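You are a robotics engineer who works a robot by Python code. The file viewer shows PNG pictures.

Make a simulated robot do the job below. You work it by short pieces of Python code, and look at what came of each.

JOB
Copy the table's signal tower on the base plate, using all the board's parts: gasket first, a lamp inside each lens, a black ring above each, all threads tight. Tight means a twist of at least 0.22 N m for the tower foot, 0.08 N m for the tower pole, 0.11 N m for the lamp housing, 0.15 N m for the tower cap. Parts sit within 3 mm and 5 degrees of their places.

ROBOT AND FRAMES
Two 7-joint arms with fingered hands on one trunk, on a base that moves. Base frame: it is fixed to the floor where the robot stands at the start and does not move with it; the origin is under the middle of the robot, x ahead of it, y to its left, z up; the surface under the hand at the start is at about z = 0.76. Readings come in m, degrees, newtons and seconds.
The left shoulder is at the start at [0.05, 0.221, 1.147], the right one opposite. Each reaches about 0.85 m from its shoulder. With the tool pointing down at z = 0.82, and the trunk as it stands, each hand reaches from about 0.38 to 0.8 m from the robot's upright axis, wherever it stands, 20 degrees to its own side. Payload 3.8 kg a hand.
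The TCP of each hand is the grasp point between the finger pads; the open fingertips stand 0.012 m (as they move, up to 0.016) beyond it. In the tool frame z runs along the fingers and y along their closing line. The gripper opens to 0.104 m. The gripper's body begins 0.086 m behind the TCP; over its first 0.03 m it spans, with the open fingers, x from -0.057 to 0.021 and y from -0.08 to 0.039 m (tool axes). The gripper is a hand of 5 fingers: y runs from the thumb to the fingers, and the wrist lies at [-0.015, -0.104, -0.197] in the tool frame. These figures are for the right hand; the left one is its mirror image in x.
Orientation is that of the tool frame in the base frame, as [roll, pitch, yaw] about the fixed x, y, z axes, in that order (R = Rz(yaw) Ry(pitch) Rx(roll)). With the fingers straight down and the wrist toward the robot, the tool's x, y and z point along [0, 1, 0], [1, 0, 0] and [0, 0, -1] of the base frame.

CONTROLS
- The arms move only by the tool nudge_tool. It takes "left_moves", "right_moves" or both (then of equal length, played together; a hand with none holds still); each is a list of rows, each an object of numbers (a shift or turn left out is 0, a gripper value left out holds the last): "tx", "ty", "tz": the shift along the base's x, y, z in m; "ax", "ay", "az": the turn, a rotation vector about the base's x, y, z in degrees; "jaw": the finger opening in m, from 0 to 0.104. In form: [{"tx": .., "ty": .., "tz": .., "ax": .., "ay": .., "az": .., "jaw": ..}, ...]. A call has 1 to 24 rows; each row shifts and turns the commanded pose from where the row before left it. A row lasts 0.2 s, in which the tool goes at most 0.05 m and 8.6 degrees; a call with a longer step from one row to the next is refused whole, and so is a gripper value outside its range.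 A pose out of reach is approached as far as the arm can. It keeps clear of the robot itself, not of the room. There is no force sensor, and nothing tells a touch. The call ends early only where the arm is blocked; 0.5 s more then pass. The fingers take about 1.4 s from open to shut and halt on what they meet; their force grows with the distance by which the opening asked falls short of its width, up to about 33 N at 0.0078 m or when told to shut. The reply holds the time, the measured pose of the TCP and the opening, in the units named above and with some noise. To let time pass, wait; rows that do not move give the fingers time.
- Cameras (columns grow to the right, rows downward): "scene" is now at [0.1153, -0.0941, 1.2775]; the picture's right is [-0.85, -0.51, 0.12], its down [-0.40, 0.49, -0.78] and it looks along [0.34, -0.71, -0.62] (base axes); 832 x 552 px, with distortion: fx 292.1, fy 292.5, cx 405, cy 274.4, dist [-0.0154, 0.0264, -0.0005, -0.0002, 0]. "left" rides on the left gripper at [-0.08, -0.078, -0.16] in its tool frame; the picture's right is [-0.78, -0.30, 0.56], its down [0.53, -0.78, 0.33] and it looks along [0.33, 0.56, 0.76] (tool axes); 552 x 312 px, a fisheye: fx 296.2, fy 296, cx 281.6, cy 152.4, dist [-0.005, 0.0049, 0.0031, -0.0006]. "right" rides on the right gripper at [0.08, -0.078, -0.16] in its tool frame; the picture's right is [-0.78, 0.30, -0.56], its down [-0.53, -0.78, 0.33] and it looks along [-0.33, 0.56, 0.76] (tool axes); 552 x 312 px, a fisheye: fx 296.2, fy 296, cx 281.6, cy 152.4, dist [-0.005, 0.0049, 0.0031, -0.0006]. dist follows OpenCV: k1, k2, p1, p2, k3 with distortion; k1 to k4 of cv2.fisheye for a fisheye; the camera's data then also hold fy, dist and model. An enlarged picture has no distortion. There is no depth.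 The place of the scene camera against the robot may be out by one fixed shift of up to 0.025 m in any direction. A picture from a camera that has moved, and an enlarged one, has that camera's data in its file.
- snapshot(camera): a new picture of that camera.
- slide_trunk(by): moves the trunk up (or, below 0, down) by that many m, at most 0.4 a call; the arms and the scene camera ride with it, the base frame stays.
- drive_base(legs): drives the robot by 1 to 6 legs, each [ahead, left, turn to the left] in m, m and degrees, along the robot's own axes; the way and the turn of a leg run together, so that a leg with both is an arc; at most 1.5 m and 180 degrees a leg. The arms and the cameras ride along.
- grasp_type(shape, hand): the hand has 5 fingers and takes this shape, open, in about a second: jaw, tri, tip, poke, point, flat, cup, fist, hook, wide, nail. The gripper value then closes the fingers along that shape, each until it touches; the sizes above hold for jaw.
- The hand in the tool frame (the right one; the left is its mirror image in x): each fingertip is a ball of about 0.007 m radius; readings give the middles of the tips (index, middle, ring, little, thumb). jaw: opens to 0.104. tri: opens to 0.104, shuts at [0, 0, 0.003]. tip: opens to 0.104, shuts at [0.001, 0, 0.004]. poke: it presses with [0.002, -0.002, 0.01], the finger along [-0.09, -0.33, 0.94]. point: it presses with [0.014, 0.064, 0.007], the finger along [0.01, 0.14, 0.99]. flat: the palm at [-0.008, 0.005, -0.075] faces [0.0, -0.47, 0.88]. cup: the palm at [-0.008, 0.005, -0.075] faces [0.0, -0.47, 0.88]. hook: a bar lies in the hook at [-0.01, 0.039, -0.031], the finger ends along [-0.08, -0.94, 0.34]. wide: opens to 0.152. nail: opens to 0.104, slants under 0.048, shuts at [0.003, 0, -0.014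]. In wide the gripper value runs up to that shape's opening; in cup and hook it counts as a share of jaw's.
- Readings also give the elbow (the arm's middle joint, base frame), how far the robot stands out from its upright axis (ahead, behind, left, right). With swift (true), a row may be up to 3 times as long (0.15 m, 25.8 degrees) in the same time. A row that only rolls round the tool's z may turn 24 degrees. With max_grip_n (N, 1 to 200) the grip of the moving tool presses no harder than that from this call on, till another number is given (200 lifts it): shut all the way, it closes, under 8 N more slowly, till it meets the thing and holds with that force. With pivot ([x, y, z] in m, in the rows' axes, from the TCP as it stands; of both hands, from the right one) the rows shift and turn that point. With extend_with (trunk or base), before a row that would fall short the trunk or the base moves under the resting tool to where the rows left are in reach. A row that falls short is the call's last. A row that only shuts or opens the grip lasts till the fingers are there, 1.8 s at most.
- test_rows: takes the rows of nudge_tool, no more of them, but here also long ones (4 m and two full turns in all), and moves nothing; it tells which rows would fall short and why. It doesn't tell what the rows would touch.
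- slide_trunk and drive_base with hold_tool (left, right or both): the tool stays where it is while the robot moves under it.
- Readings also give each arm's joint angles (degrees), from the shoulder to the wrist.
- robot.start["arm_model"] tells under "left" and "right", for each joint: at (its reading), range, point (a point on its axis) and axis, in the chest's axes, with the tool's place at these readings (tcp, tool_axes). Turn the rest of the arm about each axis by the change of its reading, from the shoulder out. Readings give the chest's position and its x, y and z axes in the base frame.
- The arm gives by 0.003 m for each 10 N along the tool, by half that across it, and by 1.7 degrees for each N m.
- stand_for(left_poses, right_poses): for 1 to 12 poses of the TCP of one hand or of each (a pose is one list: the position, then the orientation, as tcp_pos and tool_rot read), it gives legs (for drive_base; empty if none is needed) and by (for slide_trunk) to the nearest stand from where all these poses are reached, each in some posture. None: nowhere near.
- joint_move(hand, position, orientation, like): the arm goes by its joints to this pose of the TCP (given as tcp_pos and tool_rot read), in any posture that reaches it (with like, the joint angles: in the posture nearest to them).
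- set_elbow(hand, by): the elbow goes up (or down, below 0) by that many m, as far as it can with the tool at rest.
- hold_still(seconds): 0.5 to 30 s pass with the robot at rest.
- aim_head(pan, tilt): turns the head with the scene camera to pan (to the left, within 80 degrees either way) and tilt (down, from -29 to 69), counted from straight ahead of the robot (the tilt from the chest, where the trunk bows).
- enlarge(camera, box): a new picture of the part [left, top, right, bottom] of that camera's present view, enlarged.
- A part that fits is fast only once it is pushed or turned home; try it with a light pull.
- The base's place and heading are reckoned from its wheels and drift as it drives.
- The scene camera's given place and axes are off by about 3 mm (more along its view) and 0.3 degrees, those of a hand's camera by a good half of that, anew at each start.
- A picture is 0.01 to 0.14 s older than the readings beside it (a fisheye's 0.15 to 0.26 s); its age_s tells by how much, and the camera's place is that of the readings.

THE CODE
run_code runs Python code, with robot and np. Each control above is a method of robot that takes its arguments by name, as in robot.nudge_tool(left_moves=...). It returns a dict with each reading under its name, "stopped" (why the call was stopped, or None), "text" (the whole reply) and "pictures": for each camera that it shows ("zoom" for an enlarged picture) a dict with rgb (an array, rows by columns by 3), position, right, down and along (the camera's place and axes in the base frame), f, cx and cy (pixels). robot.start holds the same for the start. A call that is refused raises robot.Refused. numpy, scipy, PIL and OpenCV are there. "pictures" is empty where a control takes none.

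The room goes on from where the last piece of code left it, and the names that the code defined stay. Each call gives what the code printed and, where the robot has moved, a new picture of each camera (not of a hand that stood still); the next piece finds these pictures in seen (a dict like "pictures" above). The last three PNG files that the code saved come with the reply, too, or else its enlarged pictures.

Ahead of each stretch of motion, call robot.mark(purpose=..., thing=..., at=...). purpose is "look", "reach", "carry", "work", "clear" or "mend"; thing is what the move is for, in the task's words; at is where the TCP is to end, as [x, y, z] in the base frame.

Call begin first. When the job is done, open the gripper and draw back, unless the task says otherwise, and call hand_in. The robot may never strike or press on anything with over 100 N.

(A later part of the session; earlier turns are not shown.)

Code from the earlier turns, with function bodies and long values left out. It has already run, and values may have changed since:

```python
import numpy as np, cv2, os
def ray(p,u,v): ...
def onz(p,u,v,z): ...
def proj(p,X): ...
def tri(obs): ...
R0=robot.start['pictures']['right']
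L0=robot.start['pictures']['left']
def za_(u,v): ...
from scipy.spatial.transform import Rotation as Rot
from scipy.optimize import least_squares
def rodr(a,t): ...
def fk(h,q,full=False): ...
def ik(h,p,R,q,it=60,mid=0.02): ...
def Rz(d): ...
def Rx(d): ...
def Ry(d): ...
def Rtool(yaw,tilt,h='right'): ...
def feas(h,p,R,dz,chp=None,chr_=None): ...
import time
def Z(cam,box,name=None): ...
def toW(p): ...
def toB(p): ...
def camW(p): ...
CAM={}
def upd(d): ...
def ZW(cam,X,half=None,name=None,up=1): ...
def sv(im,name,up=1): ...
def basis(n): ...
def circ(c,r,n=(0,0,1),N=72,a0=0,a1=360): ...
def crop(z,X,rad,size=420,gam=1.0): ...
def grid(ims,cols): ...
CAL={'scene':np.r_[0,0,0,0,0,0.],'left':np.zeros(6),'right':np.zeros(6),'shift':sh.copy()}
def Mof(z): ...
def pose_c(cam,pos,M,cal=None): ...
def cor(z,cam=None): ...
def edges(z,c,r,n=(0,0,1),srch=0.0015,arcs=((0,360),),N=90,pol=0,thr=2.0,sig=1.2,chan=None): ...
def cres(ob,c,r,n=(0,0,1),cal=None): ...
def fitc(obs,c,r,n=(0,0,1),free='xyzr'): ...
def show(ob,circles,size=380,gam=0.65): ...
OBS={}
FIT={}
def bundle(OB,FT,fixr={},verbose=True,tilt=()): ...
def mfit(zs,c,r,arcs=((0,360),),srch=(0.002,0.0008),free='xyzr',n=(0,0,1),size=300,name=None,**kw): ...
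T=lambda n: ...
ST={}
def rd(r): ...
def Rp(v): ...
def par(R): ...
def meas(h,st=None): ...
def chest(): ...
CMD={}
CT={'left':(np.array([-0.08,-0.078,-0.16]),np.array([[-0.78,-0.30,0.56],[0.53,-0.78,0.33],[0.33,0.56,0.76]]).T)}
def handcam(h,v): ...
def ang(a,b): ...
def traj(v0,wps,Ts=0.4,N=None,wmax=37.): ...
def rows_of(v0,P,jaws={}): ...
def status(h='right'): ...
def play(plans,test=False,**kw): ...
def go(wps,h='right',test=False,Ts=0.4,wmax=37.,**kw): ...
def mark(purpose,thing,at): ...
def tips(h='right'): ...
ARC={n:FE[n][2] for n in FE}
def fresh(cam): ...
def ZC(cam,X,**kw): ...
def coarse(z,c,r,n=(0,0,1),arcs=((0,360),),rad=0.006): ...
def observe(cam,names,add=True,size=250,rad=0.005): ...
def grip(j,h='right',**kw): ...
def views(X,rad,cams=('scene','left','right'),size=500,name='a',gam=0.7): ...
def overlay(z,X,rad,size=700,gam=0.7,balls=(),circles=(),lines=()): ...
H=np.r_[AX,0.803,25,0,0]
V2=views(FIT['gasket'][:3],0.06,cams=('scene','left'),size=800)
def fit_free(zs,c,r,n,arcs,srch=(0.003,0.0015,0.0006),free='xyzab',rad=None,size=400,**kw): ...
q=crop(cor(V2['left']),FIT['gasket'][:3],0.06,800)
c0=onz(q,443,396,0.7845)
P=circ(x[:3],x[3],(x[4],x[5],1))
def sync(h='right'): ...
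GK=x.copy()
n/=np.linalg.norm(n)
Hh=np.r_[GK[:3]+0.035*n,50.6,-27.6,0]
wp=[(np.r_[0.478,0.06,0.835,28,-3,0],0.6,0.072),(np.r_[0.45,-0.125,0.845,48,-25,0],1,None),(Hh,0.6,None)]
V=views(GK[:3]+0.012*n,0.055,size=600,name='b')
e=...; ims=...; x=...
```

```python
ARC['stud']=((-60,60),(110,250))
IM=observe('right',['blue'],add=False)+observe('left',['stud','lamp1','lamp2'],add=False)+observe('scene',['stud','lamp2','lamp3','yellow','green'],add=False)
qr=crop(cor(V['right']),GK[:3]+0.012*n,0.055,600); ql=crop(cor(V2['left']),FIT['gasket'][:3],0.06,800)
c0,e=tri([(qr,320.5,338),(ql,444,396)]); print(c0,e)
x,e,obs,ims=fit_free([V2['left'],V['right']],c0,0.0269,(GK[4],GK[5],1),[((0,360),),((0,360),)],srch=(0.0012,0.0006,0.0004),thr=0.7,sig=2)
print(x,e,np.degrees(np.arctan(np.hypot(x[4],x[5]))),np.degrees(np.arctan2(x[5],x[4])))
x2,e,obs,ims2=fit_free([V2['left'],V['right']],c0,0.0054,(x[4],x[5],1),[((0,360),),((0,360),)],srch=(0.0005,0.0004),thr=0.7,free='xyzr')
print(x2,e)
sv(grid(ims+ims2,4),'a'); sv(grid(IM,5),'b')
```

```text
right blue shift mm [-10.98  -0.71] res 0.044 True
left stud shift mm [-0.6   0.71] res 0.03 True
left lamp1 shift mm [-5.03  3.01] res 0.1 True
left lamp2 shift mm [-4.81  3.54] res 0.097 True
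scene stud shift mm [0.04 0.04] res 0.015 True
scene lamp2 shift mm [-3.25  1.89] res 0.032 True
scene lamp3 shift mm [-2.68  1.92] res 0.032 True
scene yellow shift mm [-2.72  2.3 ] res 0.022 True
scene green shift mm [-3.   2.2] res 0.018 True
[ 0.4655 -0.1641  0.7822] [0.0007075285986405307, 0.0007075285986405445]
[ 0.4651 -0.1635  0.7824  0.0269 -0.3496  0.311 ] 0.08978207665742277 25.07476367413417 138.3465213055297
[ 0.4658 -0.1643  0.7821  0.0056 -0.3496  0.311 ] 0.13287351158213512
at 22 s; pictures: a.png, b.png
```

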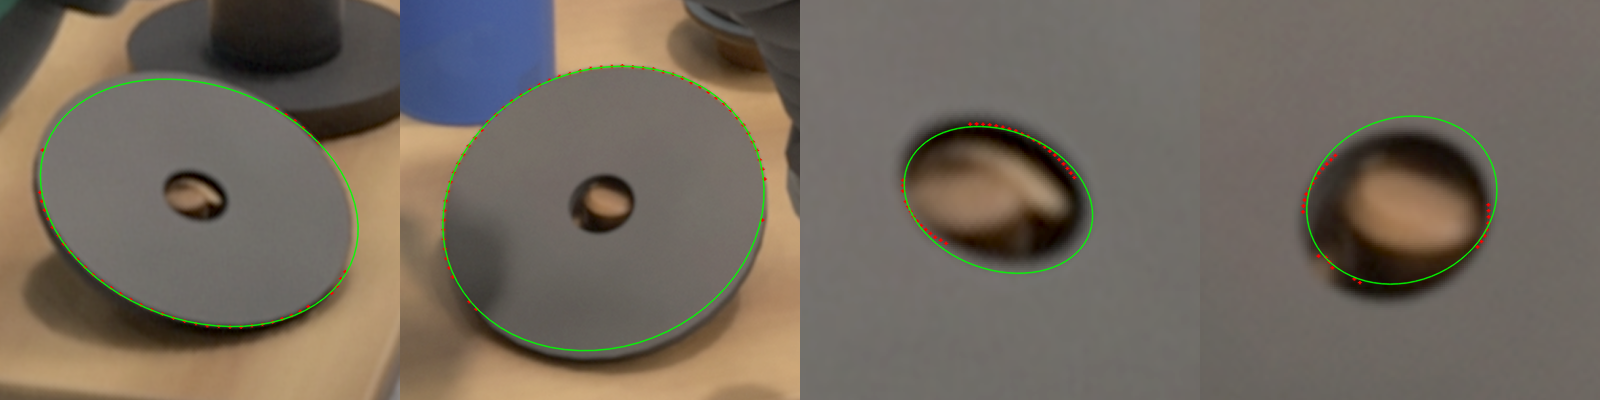

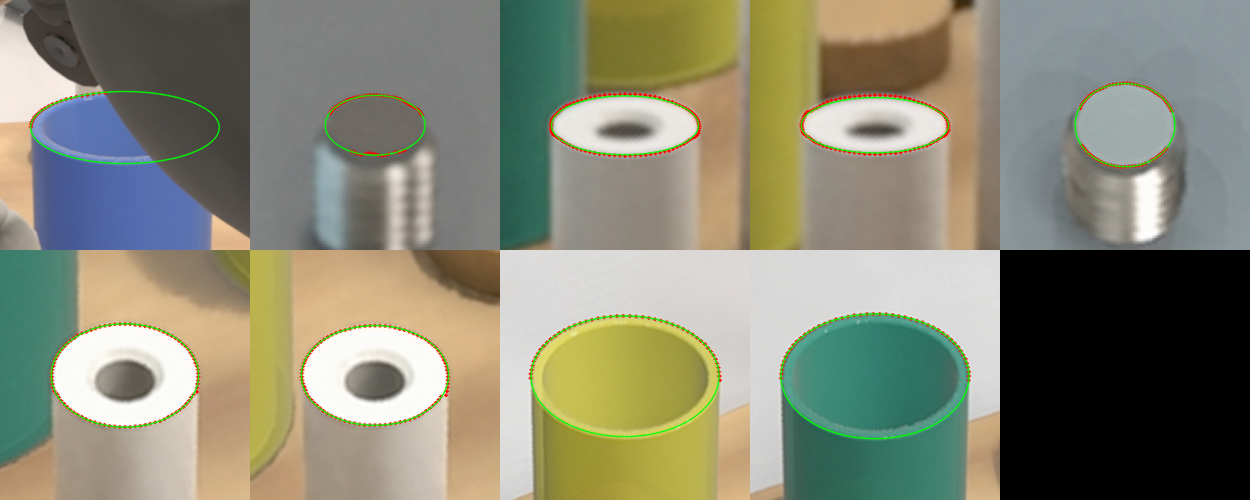

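```python
tp=tips()
zt=ZC('right',tp[:2].mean(0),half=40); zth=ZC('right',tp[4],half=40); ztl=ZC('left',tp[:2].mean(0),half=40)
sv(grid([overlay(zt,tp[:2].mean(0),0.02,550,balls=tp[[0,1]]),overlay(zth,tp[4],0.02,550,balls=tp[[4]]),overlay(ztl,tp[4],0.02,550,balls=tp[[4]])],3),'a')
x,e,obs,ims=fit_free([V['right']],c0,0.0269,(GK[4],GK[5],1),[((0,360),)],srch=(0.0012,0.0006,0.0004),thr=0.7,sig=2,size=700)
print(x,e,np.degrees(np.arctan(np.hypot(x[4],x[5]))),np.degrees(np.arctan2(x[5],x[4])))
x2,e,obs,ims2=fit_free([V2['left']],GK[:3],0.0269,(GK[4],GK[5],1),[((0,360),)],srch=(0.0008,0.0006,0.0004),thr=0.7,sig=2,size=700)
print(x2,e,np.degrees(np.arctan(np.hypot(x2[4],x2[5]))),np.degrees(np.arctan2(x2[5],x2[4])))
sv(grid(ims+ims2,2),'b')
```

```text
[ 0.464  -0.1634  0.7824  0.0269 -0.4009  0.3169] 0.03392514072029474 27.07004920617779 141.67702106140376
[ 0.4652 -0.1608  0.7844  0.0269 -0.4042  0.3269] 0.03998907503603073 27.46527602351753 141.03621885805768
at 22 s; pictures: a.png, b.png
```

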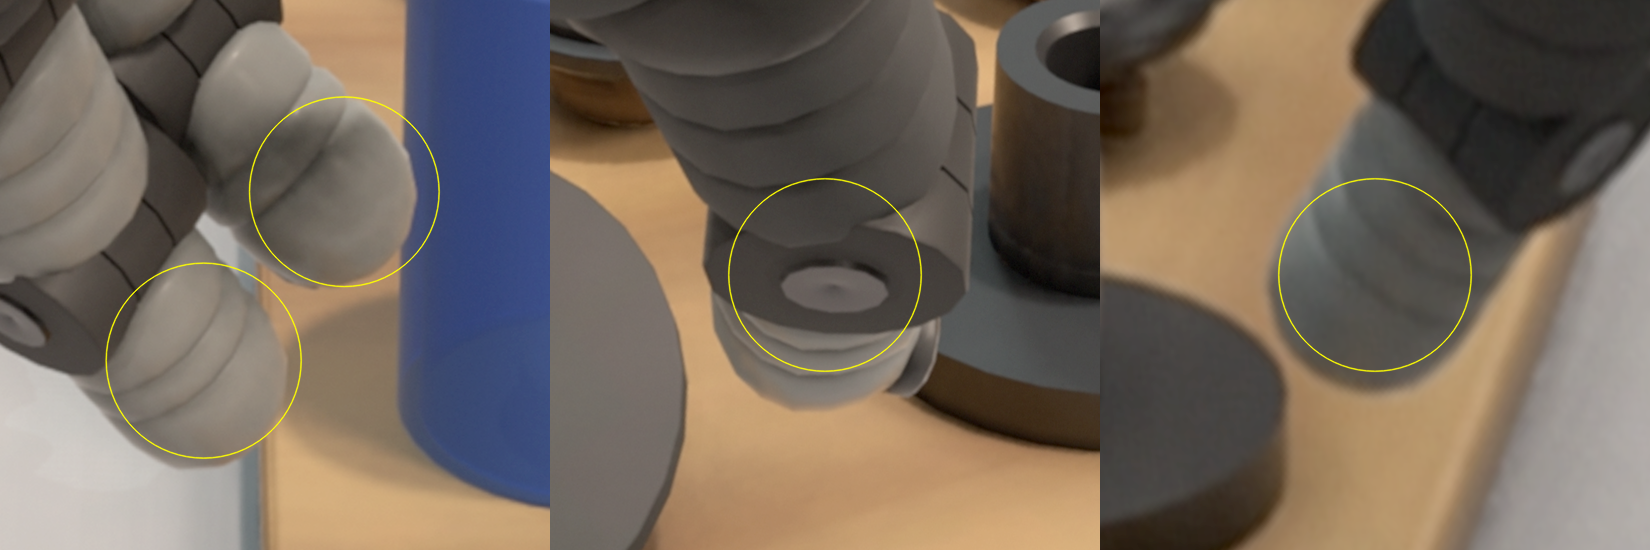

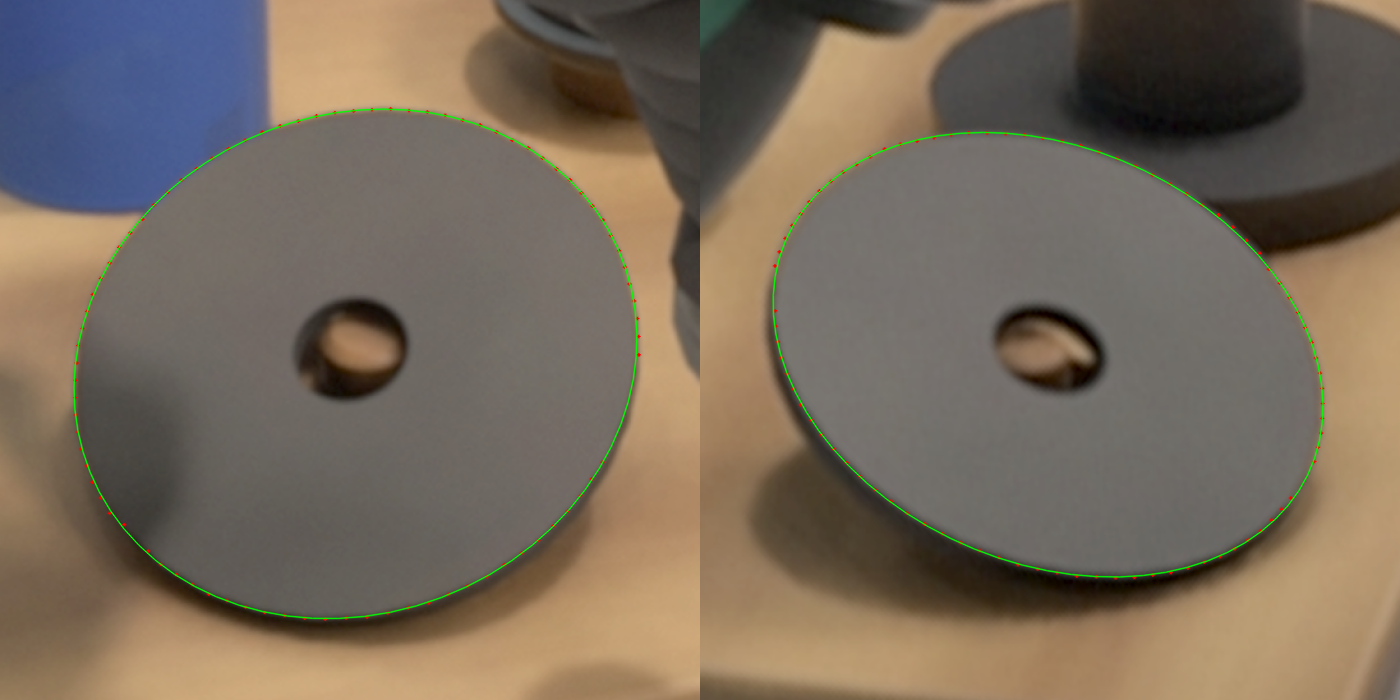

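```python
from scipy.sparse import lil_matrix
# data base: features and observations
FEAT={n:dict(x=np.r_[FIT[n][:4],0,0],board=(n!='stud'),free=4) for n in OBS}
OL=[]
for n in OBS:
    for o in OBS[n]: OL.append(dict(o,n=n,ep=0))
EP=[np.zeros(3),np.array([-0.003,0.002,0.])]; BC=np.array([0.55,-0.27])
def bt(c,e):
    c=np.array(c,float); co,si=np.cos(e[2]),np.sin(e[2]); d=c[:2]-BC
    c[:2]=BC+[co*d[0]-si*d[1]+e[0],si*d[0]+co*d[1]+e[1]]; return c
def where(n):
    f=FEAT[n]; return bt(f['x'][:3],EP[-1]) if f['board'] else f['x'][:3].copy()
def observe(cam,names,add=True,size=250,rad=0.004,zs=None,arcs=None,thr=1.2):
    IM=[]; fresh(cam)
    for n in names:
        c,r=where(n),FEAT[n]['x'][3]; nn=(*FEAT[n]['x'][4:],1); ar=arcs or ARC[n]
        L=np.linalg.norm(c-CAM[cam]['position']); half=max(44,296*(r+0.01)/L)
        try:
            z=zs or ZC(cam,c,half=half); cc=coarse(z,c,r,n=nn,arcs=ar,rad=rad)
            for s_ in (0.0008,0.0005):
                ob=edges(z,cc,r,n=nn,srch=s_,arcs=ar,thr=thr); x,e=fitc([ob],cc,r,n=nn,free='xy'); cc=x[:3]
        except Exception as ex: print(n,ex); continue
        ok=e<0.16 and len(ob['rays'])>12
        print(cam,n,'shift mm',((cc-c)*1e3)[:2].round(2),'res',round(e,3),ok)
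        if ok and add: OL.append(dict(ob,n=n,ep=len(EP)-1))
        IM.append(show(ob,[(cc,r,nn)],size))
    return IM
FEAT['gk2']=dict(x=np.r_[0.465,-0.163,0.7828,0.0269,-0.40,0.32],board=False,free=6); ARC['gk2']=((0,360),)
IM=observe('scene',['stud','lamp2','lamp3','lamp4','yellow','green','red','housing'])+observe('left',['stud','lamp1','lamp2'])
IM+=observe('right',['gk2'],zs=V['right'],thr=0.7)+observe('left',['gk2'],zs=V2['left'],thr=0.7)+observe('left',['gk2'],zs=V['left'],thr=0.7,arcs=((-10,200),))+observe('scene',['gk2'],zs=V['scene'],thr=0.7,arcs=((-80,40),))+observe('right',['blue'],arcs=((195,275),))
sv(grid(IM,6),'a')
PT=[]
def addpt(z,q,uv,X,sig):
    d=ray(q,*uv)[1]; PT.append(dict(cam=z['cam'],pos=z['position'],M=Mof(z),ray=d@Mof(cor(z)),X=np.array(X),sig=sig))
q=crop(cor(zt),tp[:2].mean(0),0.02,550); addpt(zt,q,(189.5,366),tp[0],0.0008); addpt(zt,q,(323,189),tp[1],0.0008)
q=crop(cor(zth),tp[4],0.02,550); addpt(zth,q,(266,292),tp[4],0.001)
def bundle2(verbose=True):
    names=sorted({o['n'] for o in OL}); vk=lambda o:(o['cam'],tuple(np.round(o['pos'],5)))
    vs=sorted({vk(o) for o in OL}); ix={}; v0=[]; sg=[]
    def add(k,val,s): ix[k]=slice(len(v0),len(v0)+len(val)); v0.extend(val); sg.extend(s)
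    rr=np.radians
    add('scene',CAL['scene'],[.002,.002,.003]+[rr(.25)]*3); add('left',CAL['left'],[.0013,.0013,.002]+[rr(.15)]*3); add('right',CAL['right'],[.0013,.0013,.002]+[rr(.15)]*3); add('shift',CAL['shift'],[.012]*3)
    for k in vs: add(k,np.zeros(6),[.0001]*3+[rr(.015)]*3 if k[0]=='scene' else [.00025]*3+[rr(.05)]*3)
    npri=len(v0)
    for e in range(1,len(EP)): add(('ep',e),EP[e],[1]*3)
    for n in names: add(n,FEAT[n]['x'][:FEAT[n]['free']],[1]*FEAT[n]['free'])
    v0=np.array(v0); sg=np.array(sg)
    def one(o,v):
        cal={o['cam']:v[ix[o['cam']]]+v[ix[vk(o)]],'shift':v[ix['shift']]}
        F=FEAT[o['n']]; x=F['x'].copy(); x[:F['free']]=v[ix[o['n']]]; c=x[:3]
        if F['board'] and o['ep']>0: c=bt(c,v[ix[('ep',o['ep'])]])
        return cres(o,c,x[3],(x[4],x[5],1),cal=cal)
    def f(v):
        R=[]
        for o in OL:
            e=one(o,v)/0.00015; R.append(np.sign(e)*np.sqrt(np.log1p(e*e))*np.sqrt(6/max(len(e),6)))
        for o in PT:
            p,M=pose_c(o['cam'],o['pos'],o['M'],{o['cam']:v[ix[o['cam']]],'shift':v[ix['shift']]}); d=M@o['ray']; w=o['X']-p
            R.append((w-d*(w@d))/o['sig'])
        return np.concatenate(R+[v[:npri]/sg[:npri]])
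    m=len(f(v0)); S=lil_matrix((m,len(v0)),dtype=int); i=0
    for o in OL:
        k=len(o['rays'])
        for key in [o['cam'],vk(o),o['n']]+(['shift'] if o['cam']=='scene' else [])+([('ep',o['ep'])] if o['ep']>0 else []): S[i:i+k,ix[key]]=1
        i+=k
    for o in PT: S[i:i+3,ix[o['cam']]]=1; S[i:i+3,ix['shift']]=1; i+=3
    for j in range(npri): S[i+j,j]=1
    from scipy.optimize._numdiff import approx_derivative,group_columns
    S=S.tocsr(); gr=group_columns(S); v=v0.copy(); lam=1e-6
    for it in range(25):
        r0=f(v); J=approx_derivative(f,v,method='2-point',abs_step=1e-7,sparsity=(S,gr),f0=r0); Hh_=(J.T@J).toarray(); g=J.T@r0
        while True:
            dv=-np.linalg.solve(Hh_+lam*np.diag(np.diag(Hh_))+1e-3*np.eye(len(v)),g)
            c1=(f(v+dv)**2).sum()
            if c1<(r0**2).sum() or lam>1e2: break
            lam*=10
        v+=dv; lam=max(lam/10,1e-9)
        if (r0**2).sum()-c1<0.01: break
    C=np.sqrt(np.diag(np.linalg.inv(Hh_+1e-3*np.eye(len(v)))))
    for k in ('scene','left','right','shift'):
        CAL[k]=v[ix[k]].copy()
        if verbose: print(k,(CAL[k][:3]*1e3).round(2),np.degrees(CAL[k][3:]).round(3),'+-',(C[ix[k]][:3]*1e3).round(2))
    for e in range(1,len(EP)): EP[e]=v[ix[('ep',e)]].copy(); print('board',e,EP[e])
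    for n in names:
        FEAT[n]['x'][:FEAT[n]['free']]=v[ix[n]]
        if verbose>1: print(n,where(n),FEAT[n]['x'][3:],(C[ix[n]][:3]*1e3).round(2),np.round([np.median(np.abs(one(o,v)))*1e3 for o in OL if o['n']==n],2))
    if verbose:
        for k in vs: print(k[0],np.round(k[1],3),(v[ix[k]][:3]*1e3).round(2),np.degrees(v[ix[k]][3:]).round(3))
t=time.time(); bundle2(2); print(time.time()-t)
```

```text
scene stud shift mm [0.04 0.05] res 0.015 True
scene lamp2 shift mm [-0.26 -0.1 ] res 0.041 True
scene lamp3 shift mm [ 0.24 -0.06] res 0.03 True
scene lamp4 shift mm [ 0.83 -0.06] res 0.028 True
scene yellow shift mm [0.23 0.33] res 0.017 True
scene green shift mm [-0.06  0.22] res 0.018 True
scene red shift mm [ 0.94 -0.62] res 0.08 True
scene housing shift mm [ 1.58 -0.26] res 0.024 True
left stud shift mm [-0.6   0.69] res 0.025 True
left lamp1 shift mm [-1.96  1.03] res 0.106 True
left lamp2 shift mm [-1.64  1.57] res 0.09 True
right gk2 shift mm [-1.18 -0.38] res 0.043 True
left gk2 shift mm [ 0.81 -0.17] res 0.15 True
left gk2 shift mm [ 0.55 -0.07] res 0.11 True
scene gk2 shift mm [1.74 1.26] res 0.044 True
right blue shift mm [-7.89 -2.71] res 0.034 True
scene [0.16 0.42 0.53] [ 0.151 -0.017  0.136] +- [1.97 1.97 2.91]
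left [ 0.81 -0.31  0.07] [-0.094 -0.12  -0.047] +- [0.65 0.63 0.75]
right [1.67 0.23 2.01] [-0.011 -0.137 -0.077] +- [0.37 0.37 0.59]
shift [  0.12  -0.85 -13.95] [] +- [2.72 2.11 2.5 ]
board 1 [-0.0028  0.0013  0.0095]
blue [ 0.532  -0.1509  0.8191] [0.0182 0.     0.    ] [0.38 0.29 0.49] [0.03 0.05 0.04 0.04 0.04]
brass [ 0.4635 -0.3623  0.7784] [0.0115 0.     0.    ] [0.39 0.31 0.6 ] [0.04 0.04 0.05]
foot [ 0.4696 -0.2408  0.7764] [0.0269 0.     0.    ] [0.37 0.29 0.56] [0.05 0.06 0.04]
gasket [ 0.4684 -0.1657  0.7805] [0.0269 0.     0.    ] [0.37 0.29 0.47] [0.04 0.1  0.05 0.08 0.05]
gk2 [ 0.4651 -0.1632  0.784 ] [ 0.0269 -0.3998  0.3308] [0.41 0.3  0.48] [0.06 0.07 0.07 0.05]
green [ 0.6295 -0.2131  0.819 ] [0.0182 0.     0.    ] [0.41 0.31 0.54] [0.06 0.02 0.02 0.1  0.08]
housing [ 0.5623 -0.3993  0.7895] [0.0182 0.     0.    ] [0.43 0.32 0.66] [0.02 0.03 0.03 0.01 0.03]
lamp1 [ 0.5784 -0.1539  0.813 ] [0.0086 0.     0.    ] [0.38 0.29 0.47] [0.06 0.04 0.03 0.04 0.1  0.09]
lamp2 [ 0.5794 -0.2139  0.813 ] [0.0086 0.     0.    ] [0.38 0.29 0.51] [0.03 0.04 0.02 0.04 0.11 0.03 0.11]
lamp3 [ 0.5804 -0.2739  0.813 ] [0.0086 0.     0.    ] [0.39 0.29 0.55] [0.07 0.05 0.03 0.03 0.05]
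lamp4 [ 0.5814 -0.334   0.813 ] [0.0086 0.     0.    ] [0.4  0.31 0.59] [0.03 0.04 0.07 0.02 0.08 0.03]
red [ 0.5357 -0.3353  0.8192] [0.0183 0.     0.    ] [0.39 0.3  0.59] [0.06 0.04 0.04 0.07]
ringA [ 0.5296 -0.2149  0.7822] [0.0185 0.     0.    ] [0.39 0.29 0.53] [0.06 0.06 0.03]
ringB [ 0.5302 -0.2748  0.7824] [0.0185 0.     0.    ] [0.39 0.29 0.56] [0.05 0.05 0.03]
ringF [ 0.4808 -0.4066  0.7746] [0.0185 0.     0.    ] [0.41 0.32 0.65] [0.03 0.03 0.06 0.03]
stud [0.4802 0.0811 0.7841] [0.004 0.    0.   ] [0.45 0.41 0.37] [0.02 0.03 0.02 0.03 0.03]
yellow [ 0.6304 -0.273   0.8191] [0.0182 0.     0.    ] [0.42 0.31 0.58] [0.03 0.03 0.04 0.03]
left [0.3   0.492 1.12 ] [-0.03  0.04  0.02] [-0.    -0.027 -0.019]
left [0.3   0.492 1.12 ] [-0.03 -0.    0.03] [ 0.003 -0.02   0.005]
left [0.301 0.493 1.12 ] [-0.05  0.12  0.06] [-0.042 -0.025  0.036]
left [ 0.345 -0.16   1.248] [ 0.14 -0.17 -0.11] [ 0.028  0.059 -0.027]
right [ 0.247 -0.418  1.216] [-0.    0.09 -0.16] [-0.019 -0.031  0.019]
right [ 0.29  -0.121  0.918] [ 0.33 -0.36 -0.06] [ 0.063  0.062 -0.016]
right [ 0.462 -0.054  0.993] [-0.05  0.08  0.27] [-0.016 -0.013 -0.013]
scene [0.173 0.002 1.282] [-0.01  0.01  0.02] [ 0.    -0.006 -0.001]
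scene [0.173 0.002 1.281] [ 0.01 -0.01 -0.04] [-0.001  0.008 -0.001]
scene [0.174 0.002 1.278] [0.   0.   0.03] [ 0.001 -0.002  0.002]
7.067487478256226
at 22 s; pictures: a.png
```

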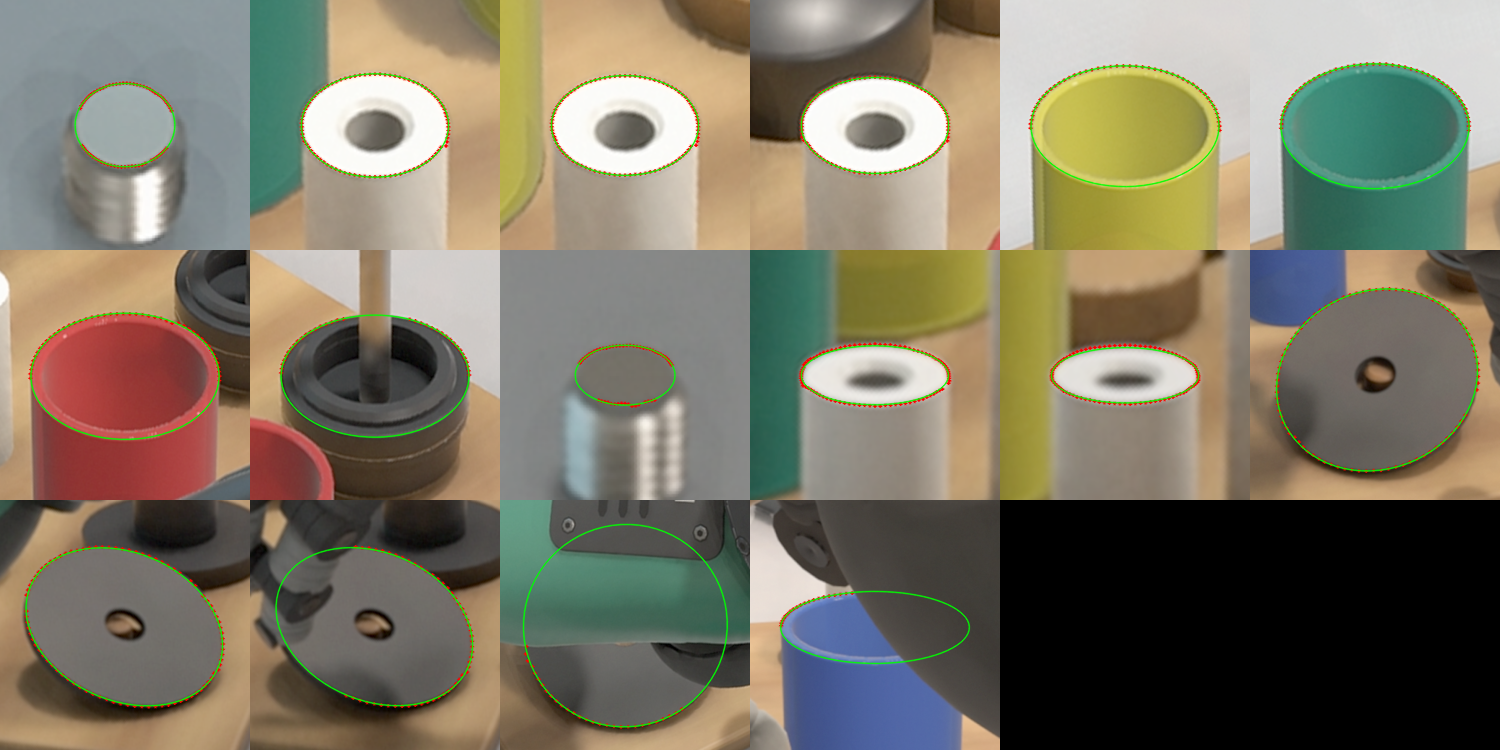

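```python
gk=FEAT['gk2']['x']; n=np.array([gk[4],gk[5],1]); n/=np.linalg.norm(n)
sync()
G=np.r_[gk[:3]+0.0010*n,50.4,-27.4,0]
mark('mend','gasket',G)
go([(np.r_[G[:3]+0.012*n,G[3:]],0.35,None),(G,0.15,None)])
print(tips()[[0,1,4]], (tips()[[0,1,4]]-gk[:3])@Rp(G))
V=views(G,0.05,size=700,cams=('left','right'))
```

```text
right t 23.5 pos [ 0.4639 -0.1617  0.786 ] par [ 50.6 -27.3  -0.1] err mm [-0.9  1.2  1.1] deg [0.13 0.02 0.25] gap 0.0718 q [ 47  62 -69 125  21 -52  16] stopped: None
[[ 0.4861 -0.1246  0.7786]
 [ 0.4975 -0.1349  0.7861]
 [ 0.4379 -0.1965  0.7835]] [[ 0.01    0.0431  0.0009]
 [-0.0071  0.0425  0.0013]
 [ 0.0001 -0.043   0.0005]]
at 24 s; pictures: scene, right, a.png
```

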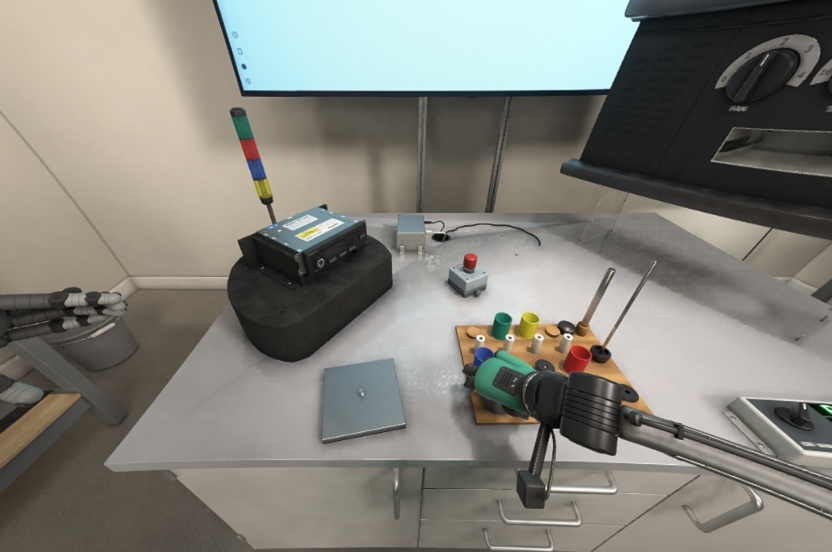

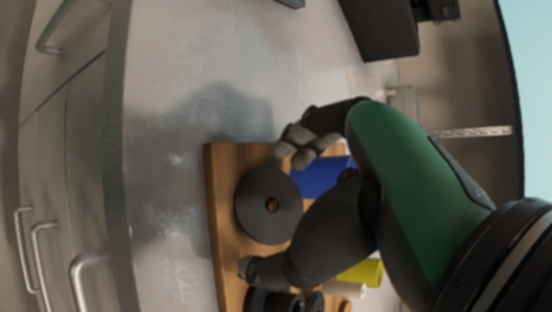

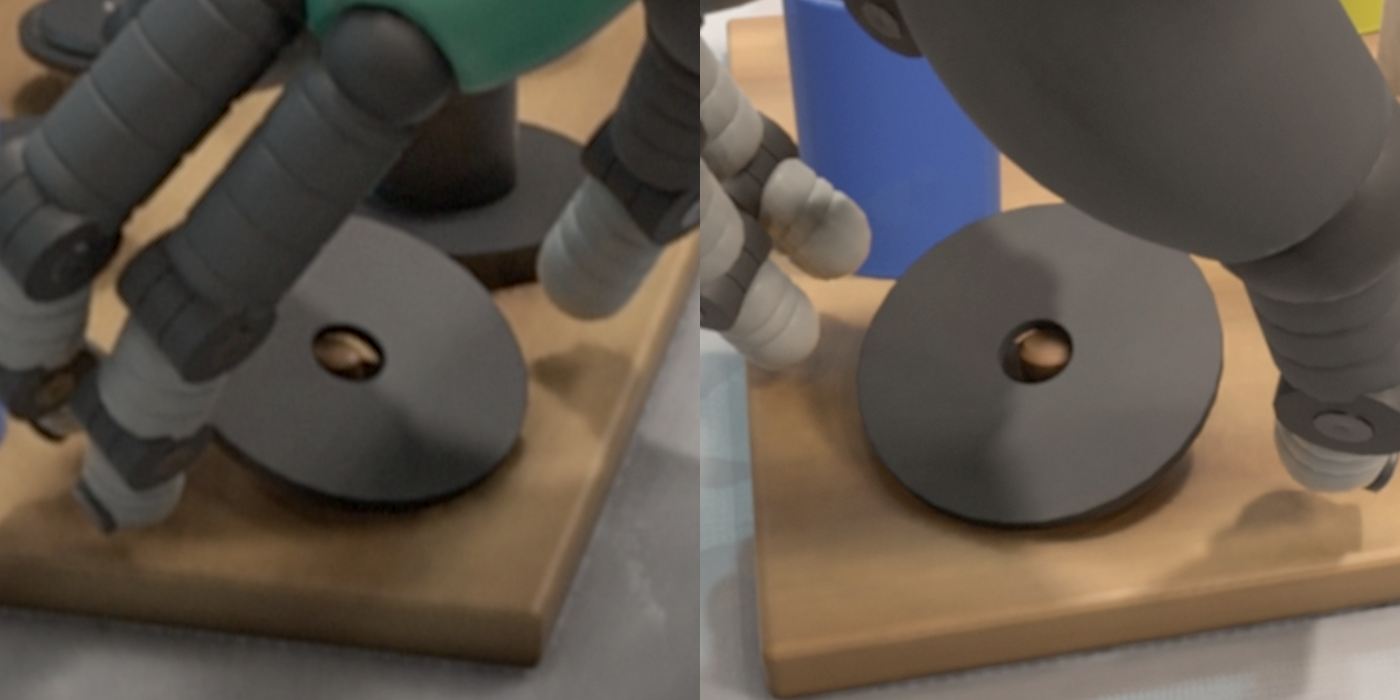

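```python
def shift(d,h='right',rot=(0,0,0),n=1,**kw):
    v=CMD[h][:6]; e=np.r_[d,rot]; s=np.linspace(0,1,n+1)[1:]
    return play({h:(np.array([v+e*k for k in s]),{})},**kw)
shift(Rp(G)@np.array([-0.0011,0,0.0014]))
print((tips()[[0,1,4]]-gk[:3])@Rp(G))
grip(0,max_grip_n=4)
print((tips()[[0,1,4]]-gk[:3])@Rp(G))
V=views(G,0.05,size=700,cams=('left','right'))
```

```text
right t 24.0 pos [ 0.4665 -0.163   0.7859] par [ 50.6 -27.3  -0.1] err mm [0.4 1.  1.7] deg [0.13 0.02 0.25] gap 0.0718 q [ 47  62 -69 125  21 -52  16] stopped: None
[[ 0.0076  0.0438  0.0023]
 [-0.0095  0.0432  0.0027]
 [-0.0024 -0.0424  0.0019]]
right t 25.9 pos [ 0.4654 -0.1626  0.7851] par [ 50.6 -27.3  -0.2] err mm [-0.7  1.4  0.9] deg [ 0.2  -0.04  0.29] gap 0.048 q [ 47  62 -69 125  21 -51  16] stopped: None
[[ 0.0073  0.0324  0.0025]
 [-0.0084  0.0289  0.004 ]
 [-0.0004 -0.0318  0.0026]]
[[ 0.0071  0.033   0.0012]
 [-0.0086  0.0296  0.0028]
 [-0.0008 -0.0311  0.0017]]
at 26 s; pictures: scene, right, a.png
```

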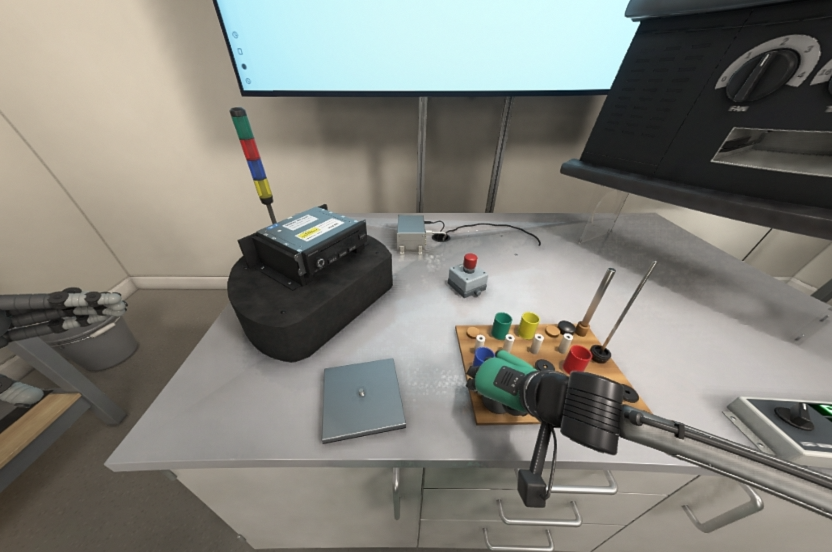

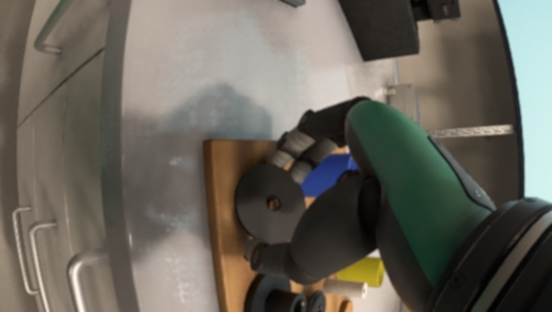

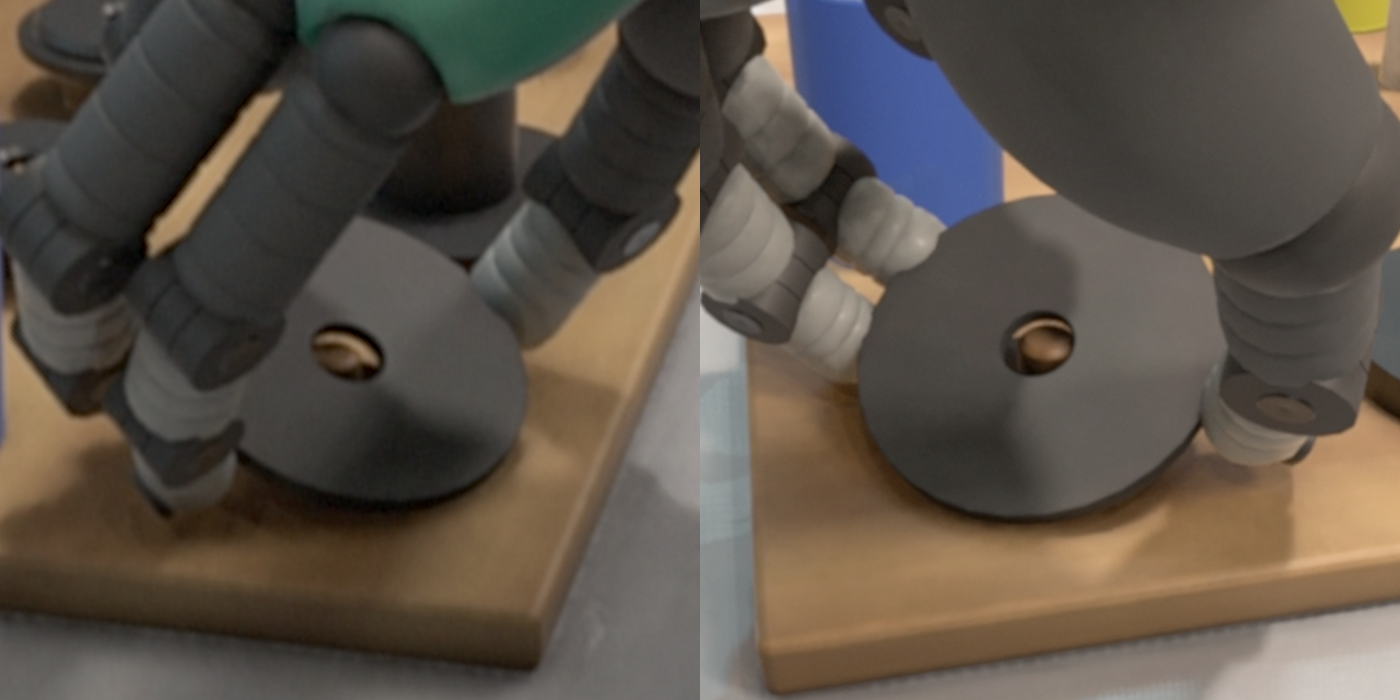

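```python
LOG=[]
def logst(h='right'):
    c=fresh(h); p,R=meas(h); LOG.append((ST['time'],R.T@(c['position']-p),R.T@Mof(c)))
    print('cam in tool',(LOG[-1][1]*1e3).round(2),np.degrees(Rot.from_matrix(LOG[-1][2]@CT[h][1].T).as_rotvec()).round(2))
logst()
v=CMD['right'][:6].copy()
L1=np.r_[v[:3]+0.008*n+[0,0,0.002],v[3:]]; L2=np.r_[v[:3]+0.012*n+[0,0,0.02],v[3],-22,0]
mark('carry','gasket',np.r_[FEAT['stud']['x'][:2],0.79])
go([(L1,0.15,None),(L2,0.35,None)]); logst()
print(np.array(ST['right_fingertips'])[[0,1,4]])
V=views(L2,0.05,size=700,cams=('left','right'))
```

```text
cam in tool [  78.93  -78.2  -160.41] [0.24 0.06 0.17]
right t 27.3 pos [ 0.4608 -0.1615  0.8148] par [ 50.6 -22.    0.4] err mm [-1. -1. -0.] deg [-0.29  0.24  0.05] gap 0.0466 q [ 51  64 -67 127  34 -53  12] stopped: None
cam in tool [  80.12  -77.84 -161.47] [0.02 0.14 0.03]
[[ 0.0087  0.0308  0.0039]
 [-0.0084  0.0289  0.004 ]
 [ 0.0009 -0.0316  0.0035]]
at 27 s; pictures: scene, right, a.png
```

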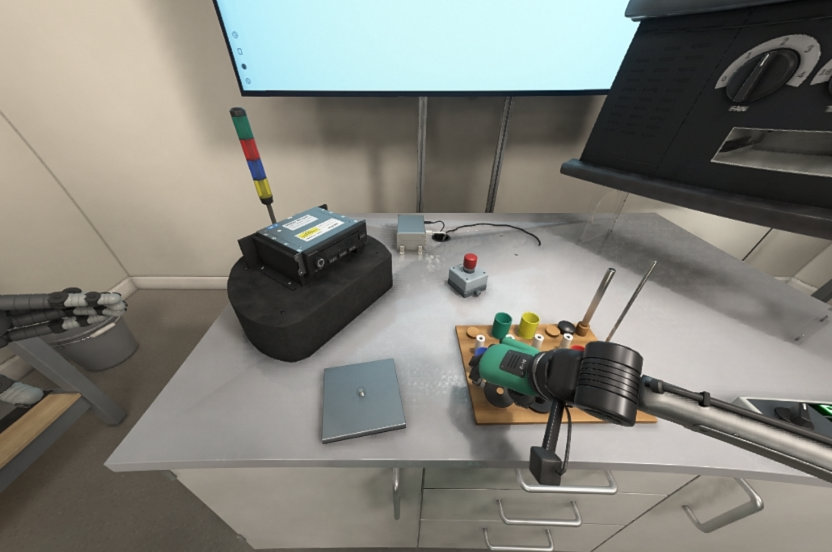

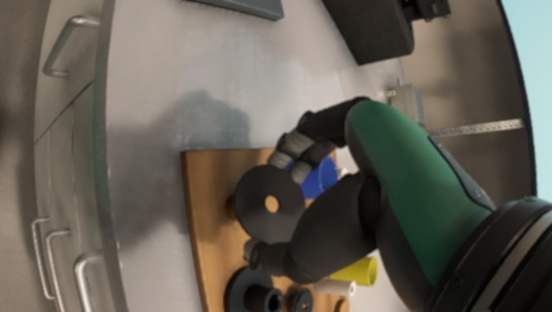

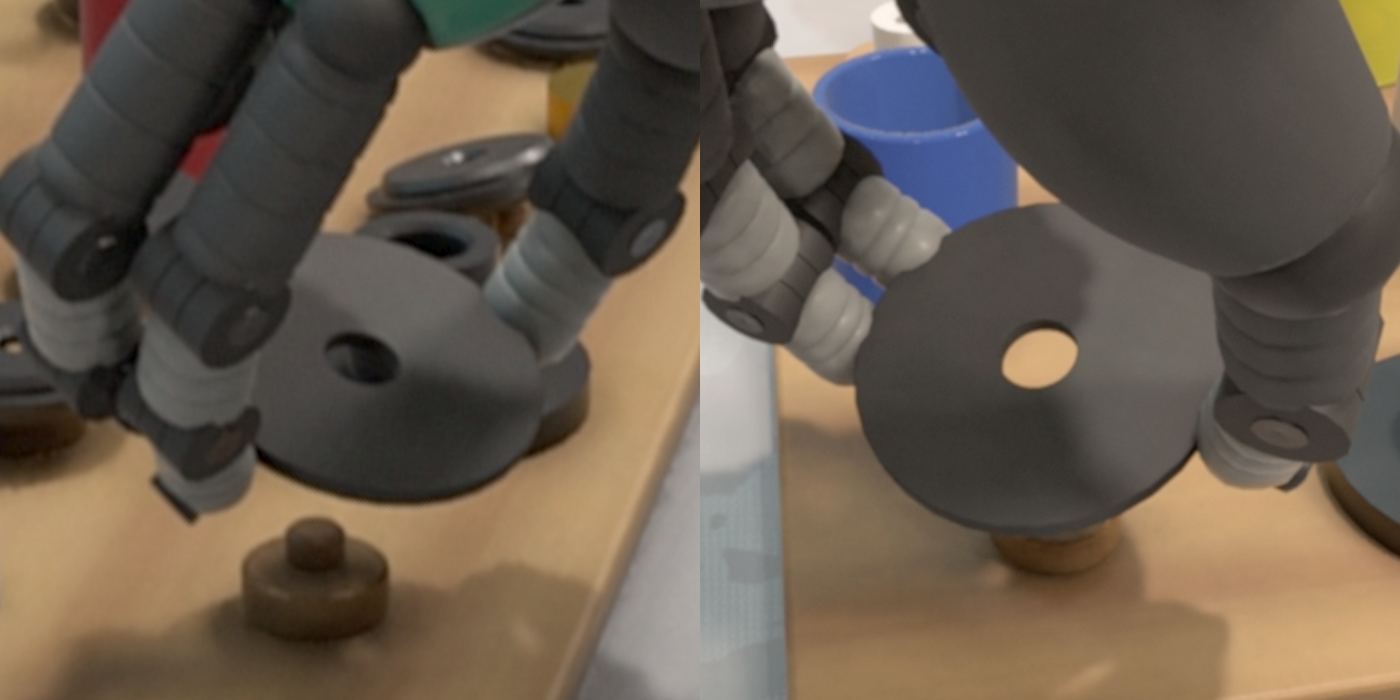

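```python
Mx=np.diag([-1,1,1.])
LOG+= [(8,*CT['right']),(8,Mx@CT['left'][0],Mx@CT['left'][1]@Mx)]
c=camW(R0); p,R=meas('right',robot.start); LOG.append((0,R.T@(c['position']-p),R.T@Mof(c)))
c=camW(L0); p,R=meas('left',robot.start); LOG.append((0,Mx@R.T@(c['position']-p),Mx@R.T@Mof(c)@Mx))
def camtool():
    t=np.mean([l[1] for l in LOG],0); t=np.clip(t,np.array([.0795,-.0785,-.1605]),np.array([.0805,-.0775,-.1595]))
    return t,Rot.from_matrix(np.array([l[2] for l in LOG])).mean().as_matrix()
def tool(h='right'):
    c=fresh(h)
    if h=='right' and not any(l[0]==ST['time'] for l in LOG):
        p,R=meas(h); LOG.append((ST['time'],R.T@(c['position']-p),R.T@Mof(c)))
    t,M=camtool()
    if h=='left': t,M=Mx@t,Mx@M@Mx
    R=Mof(c)@M.T; return c['position']-R@t,R
def tips(h='right'):
    p,R=tool(h); return p+np.array(ST[h+'_fingertips'])@R.T
def status(h='right'):
    p,R=tool(h); c=CMD[h]; e=np.degrees(Rot.from_matrix(R@Rp(c).T).as_rotvec())
    print(h,'t',ST['time'],'pos',p.round(4),'par',par(R).round(2),'err mm',((p-c[:3])*1e3).round(1),'deg',e.round(2),'gap',ST[h+'_finger_gap'],'q',np.round(ST[h+'_joint angles']).astype(int),'stopped:',ST['stopped'])
print(camtool()); status()
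p,R=tool(); nn=-R[:,2]
c0=coarse(V['right'],p-0.001*nn,0.0269,n=nn)
x,e,obs,ims=fit_free([V['right'],V['left']],c0,0.0269,nn,[((0,360),),((-40,200),)],srch=(0.001,0.0006,0.0004),thr=0.7,sig=2,size=500)
def inhand(x):
    p,R=tool(); nn=np.array([x[4],x[5],1]); nn/=np.linalg.norm(nn); return R.T@(x[:3]-p),R.T@nn
HC,HN=inhand(x); print(x,e,HC,HN); sv(grid(ims,2),'b')
def pose_for(c,yaw,HC,HN,nrm=(0,0,1),tilt0=0):
    """tool pose that puts the held point HC at c with the held axis HN along nrm"""
    s=least_squares(lambda a:Rp([0,0,0,yaw,a[0],a[1]])@HN-np.array(nrm),[tilt0,0]); v=np.r_[0,0,0,yaw,s.x]
    v[:3]=np.array(c)-Rp(v)@HC; return v
ST_=FEAT['stud']['x'][:3].copy()
H=pose_for(ST_+[0,0,0.008],60,HC,HN); print(H)
```

```text
(array([ 0.0796, -0.078 , -0.1598]), array([[-0.7764, -0.5349, -0.3334],
       [ 0.2962, -0.7765,  0.5561],
       [-0.5563,  0.3331,  0.7613]]))
right t 27.3 pos [ 0.46   -0.1601  0.8159] par [ 50.7  -21.88   0.34] err mm [-1.8  0.4  1.1] deg [-0.17  0.3   0.17] gap 0.0466 q [ 51  64 -67 127  34 -53  12] stopped: None
[ 0.4609 -0.1585  0.8152  0.0269 -0.3219  0.2504] 0.0870759882167367 [0.0005 0.0018 0.0005] [ 0.0053 -0.0153 -0.9999]
[ 0.4798  0.0793  0.7927 60.      0.3018  0.8788]
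at 27 s; pictures: b.png
```

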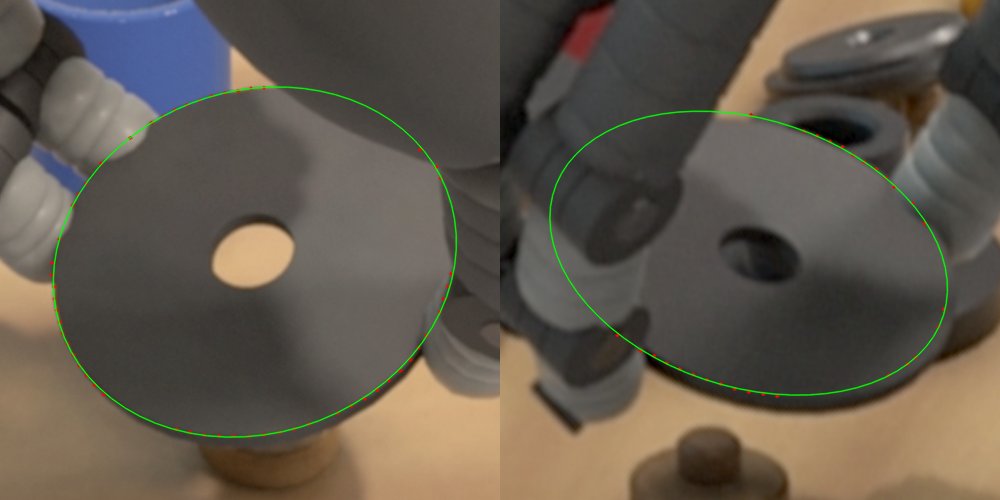

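```python
H=pose_for(ST_+[0,0,0.008],55,HC,HN)
mark('carry','gasket',H)
go([(np.r_[0.462,-0.13,0.83,51,-17,0],0.7,None),(np.r_[H[0],H[1]-0.012,0.82,H[3:]],0.9,None),(H,0.3,None)])
print(np.array(ST['right_fingertips'])[[0,1,4]])
V=views(ST_+[0,0,0.005],0.04,size=600)
```

```text
right t 29.8 pos [0.4773 0.0803 0.7937] par [55.07  0.41  1.08] err mm [-2.3  0.9  1. ] deg [-0.11  0.21  0.08] gap 0.0466 q [ 60  22 -71  95  48 -60  12] stopped: None
[[ 0.0087  0.0308  0.0039]
 [-0.0084  0.0289  0.004 ]
 [ 0.0009 -0.0316  0.0035]]
at 30 s; pictures: scene, right, a.png
```

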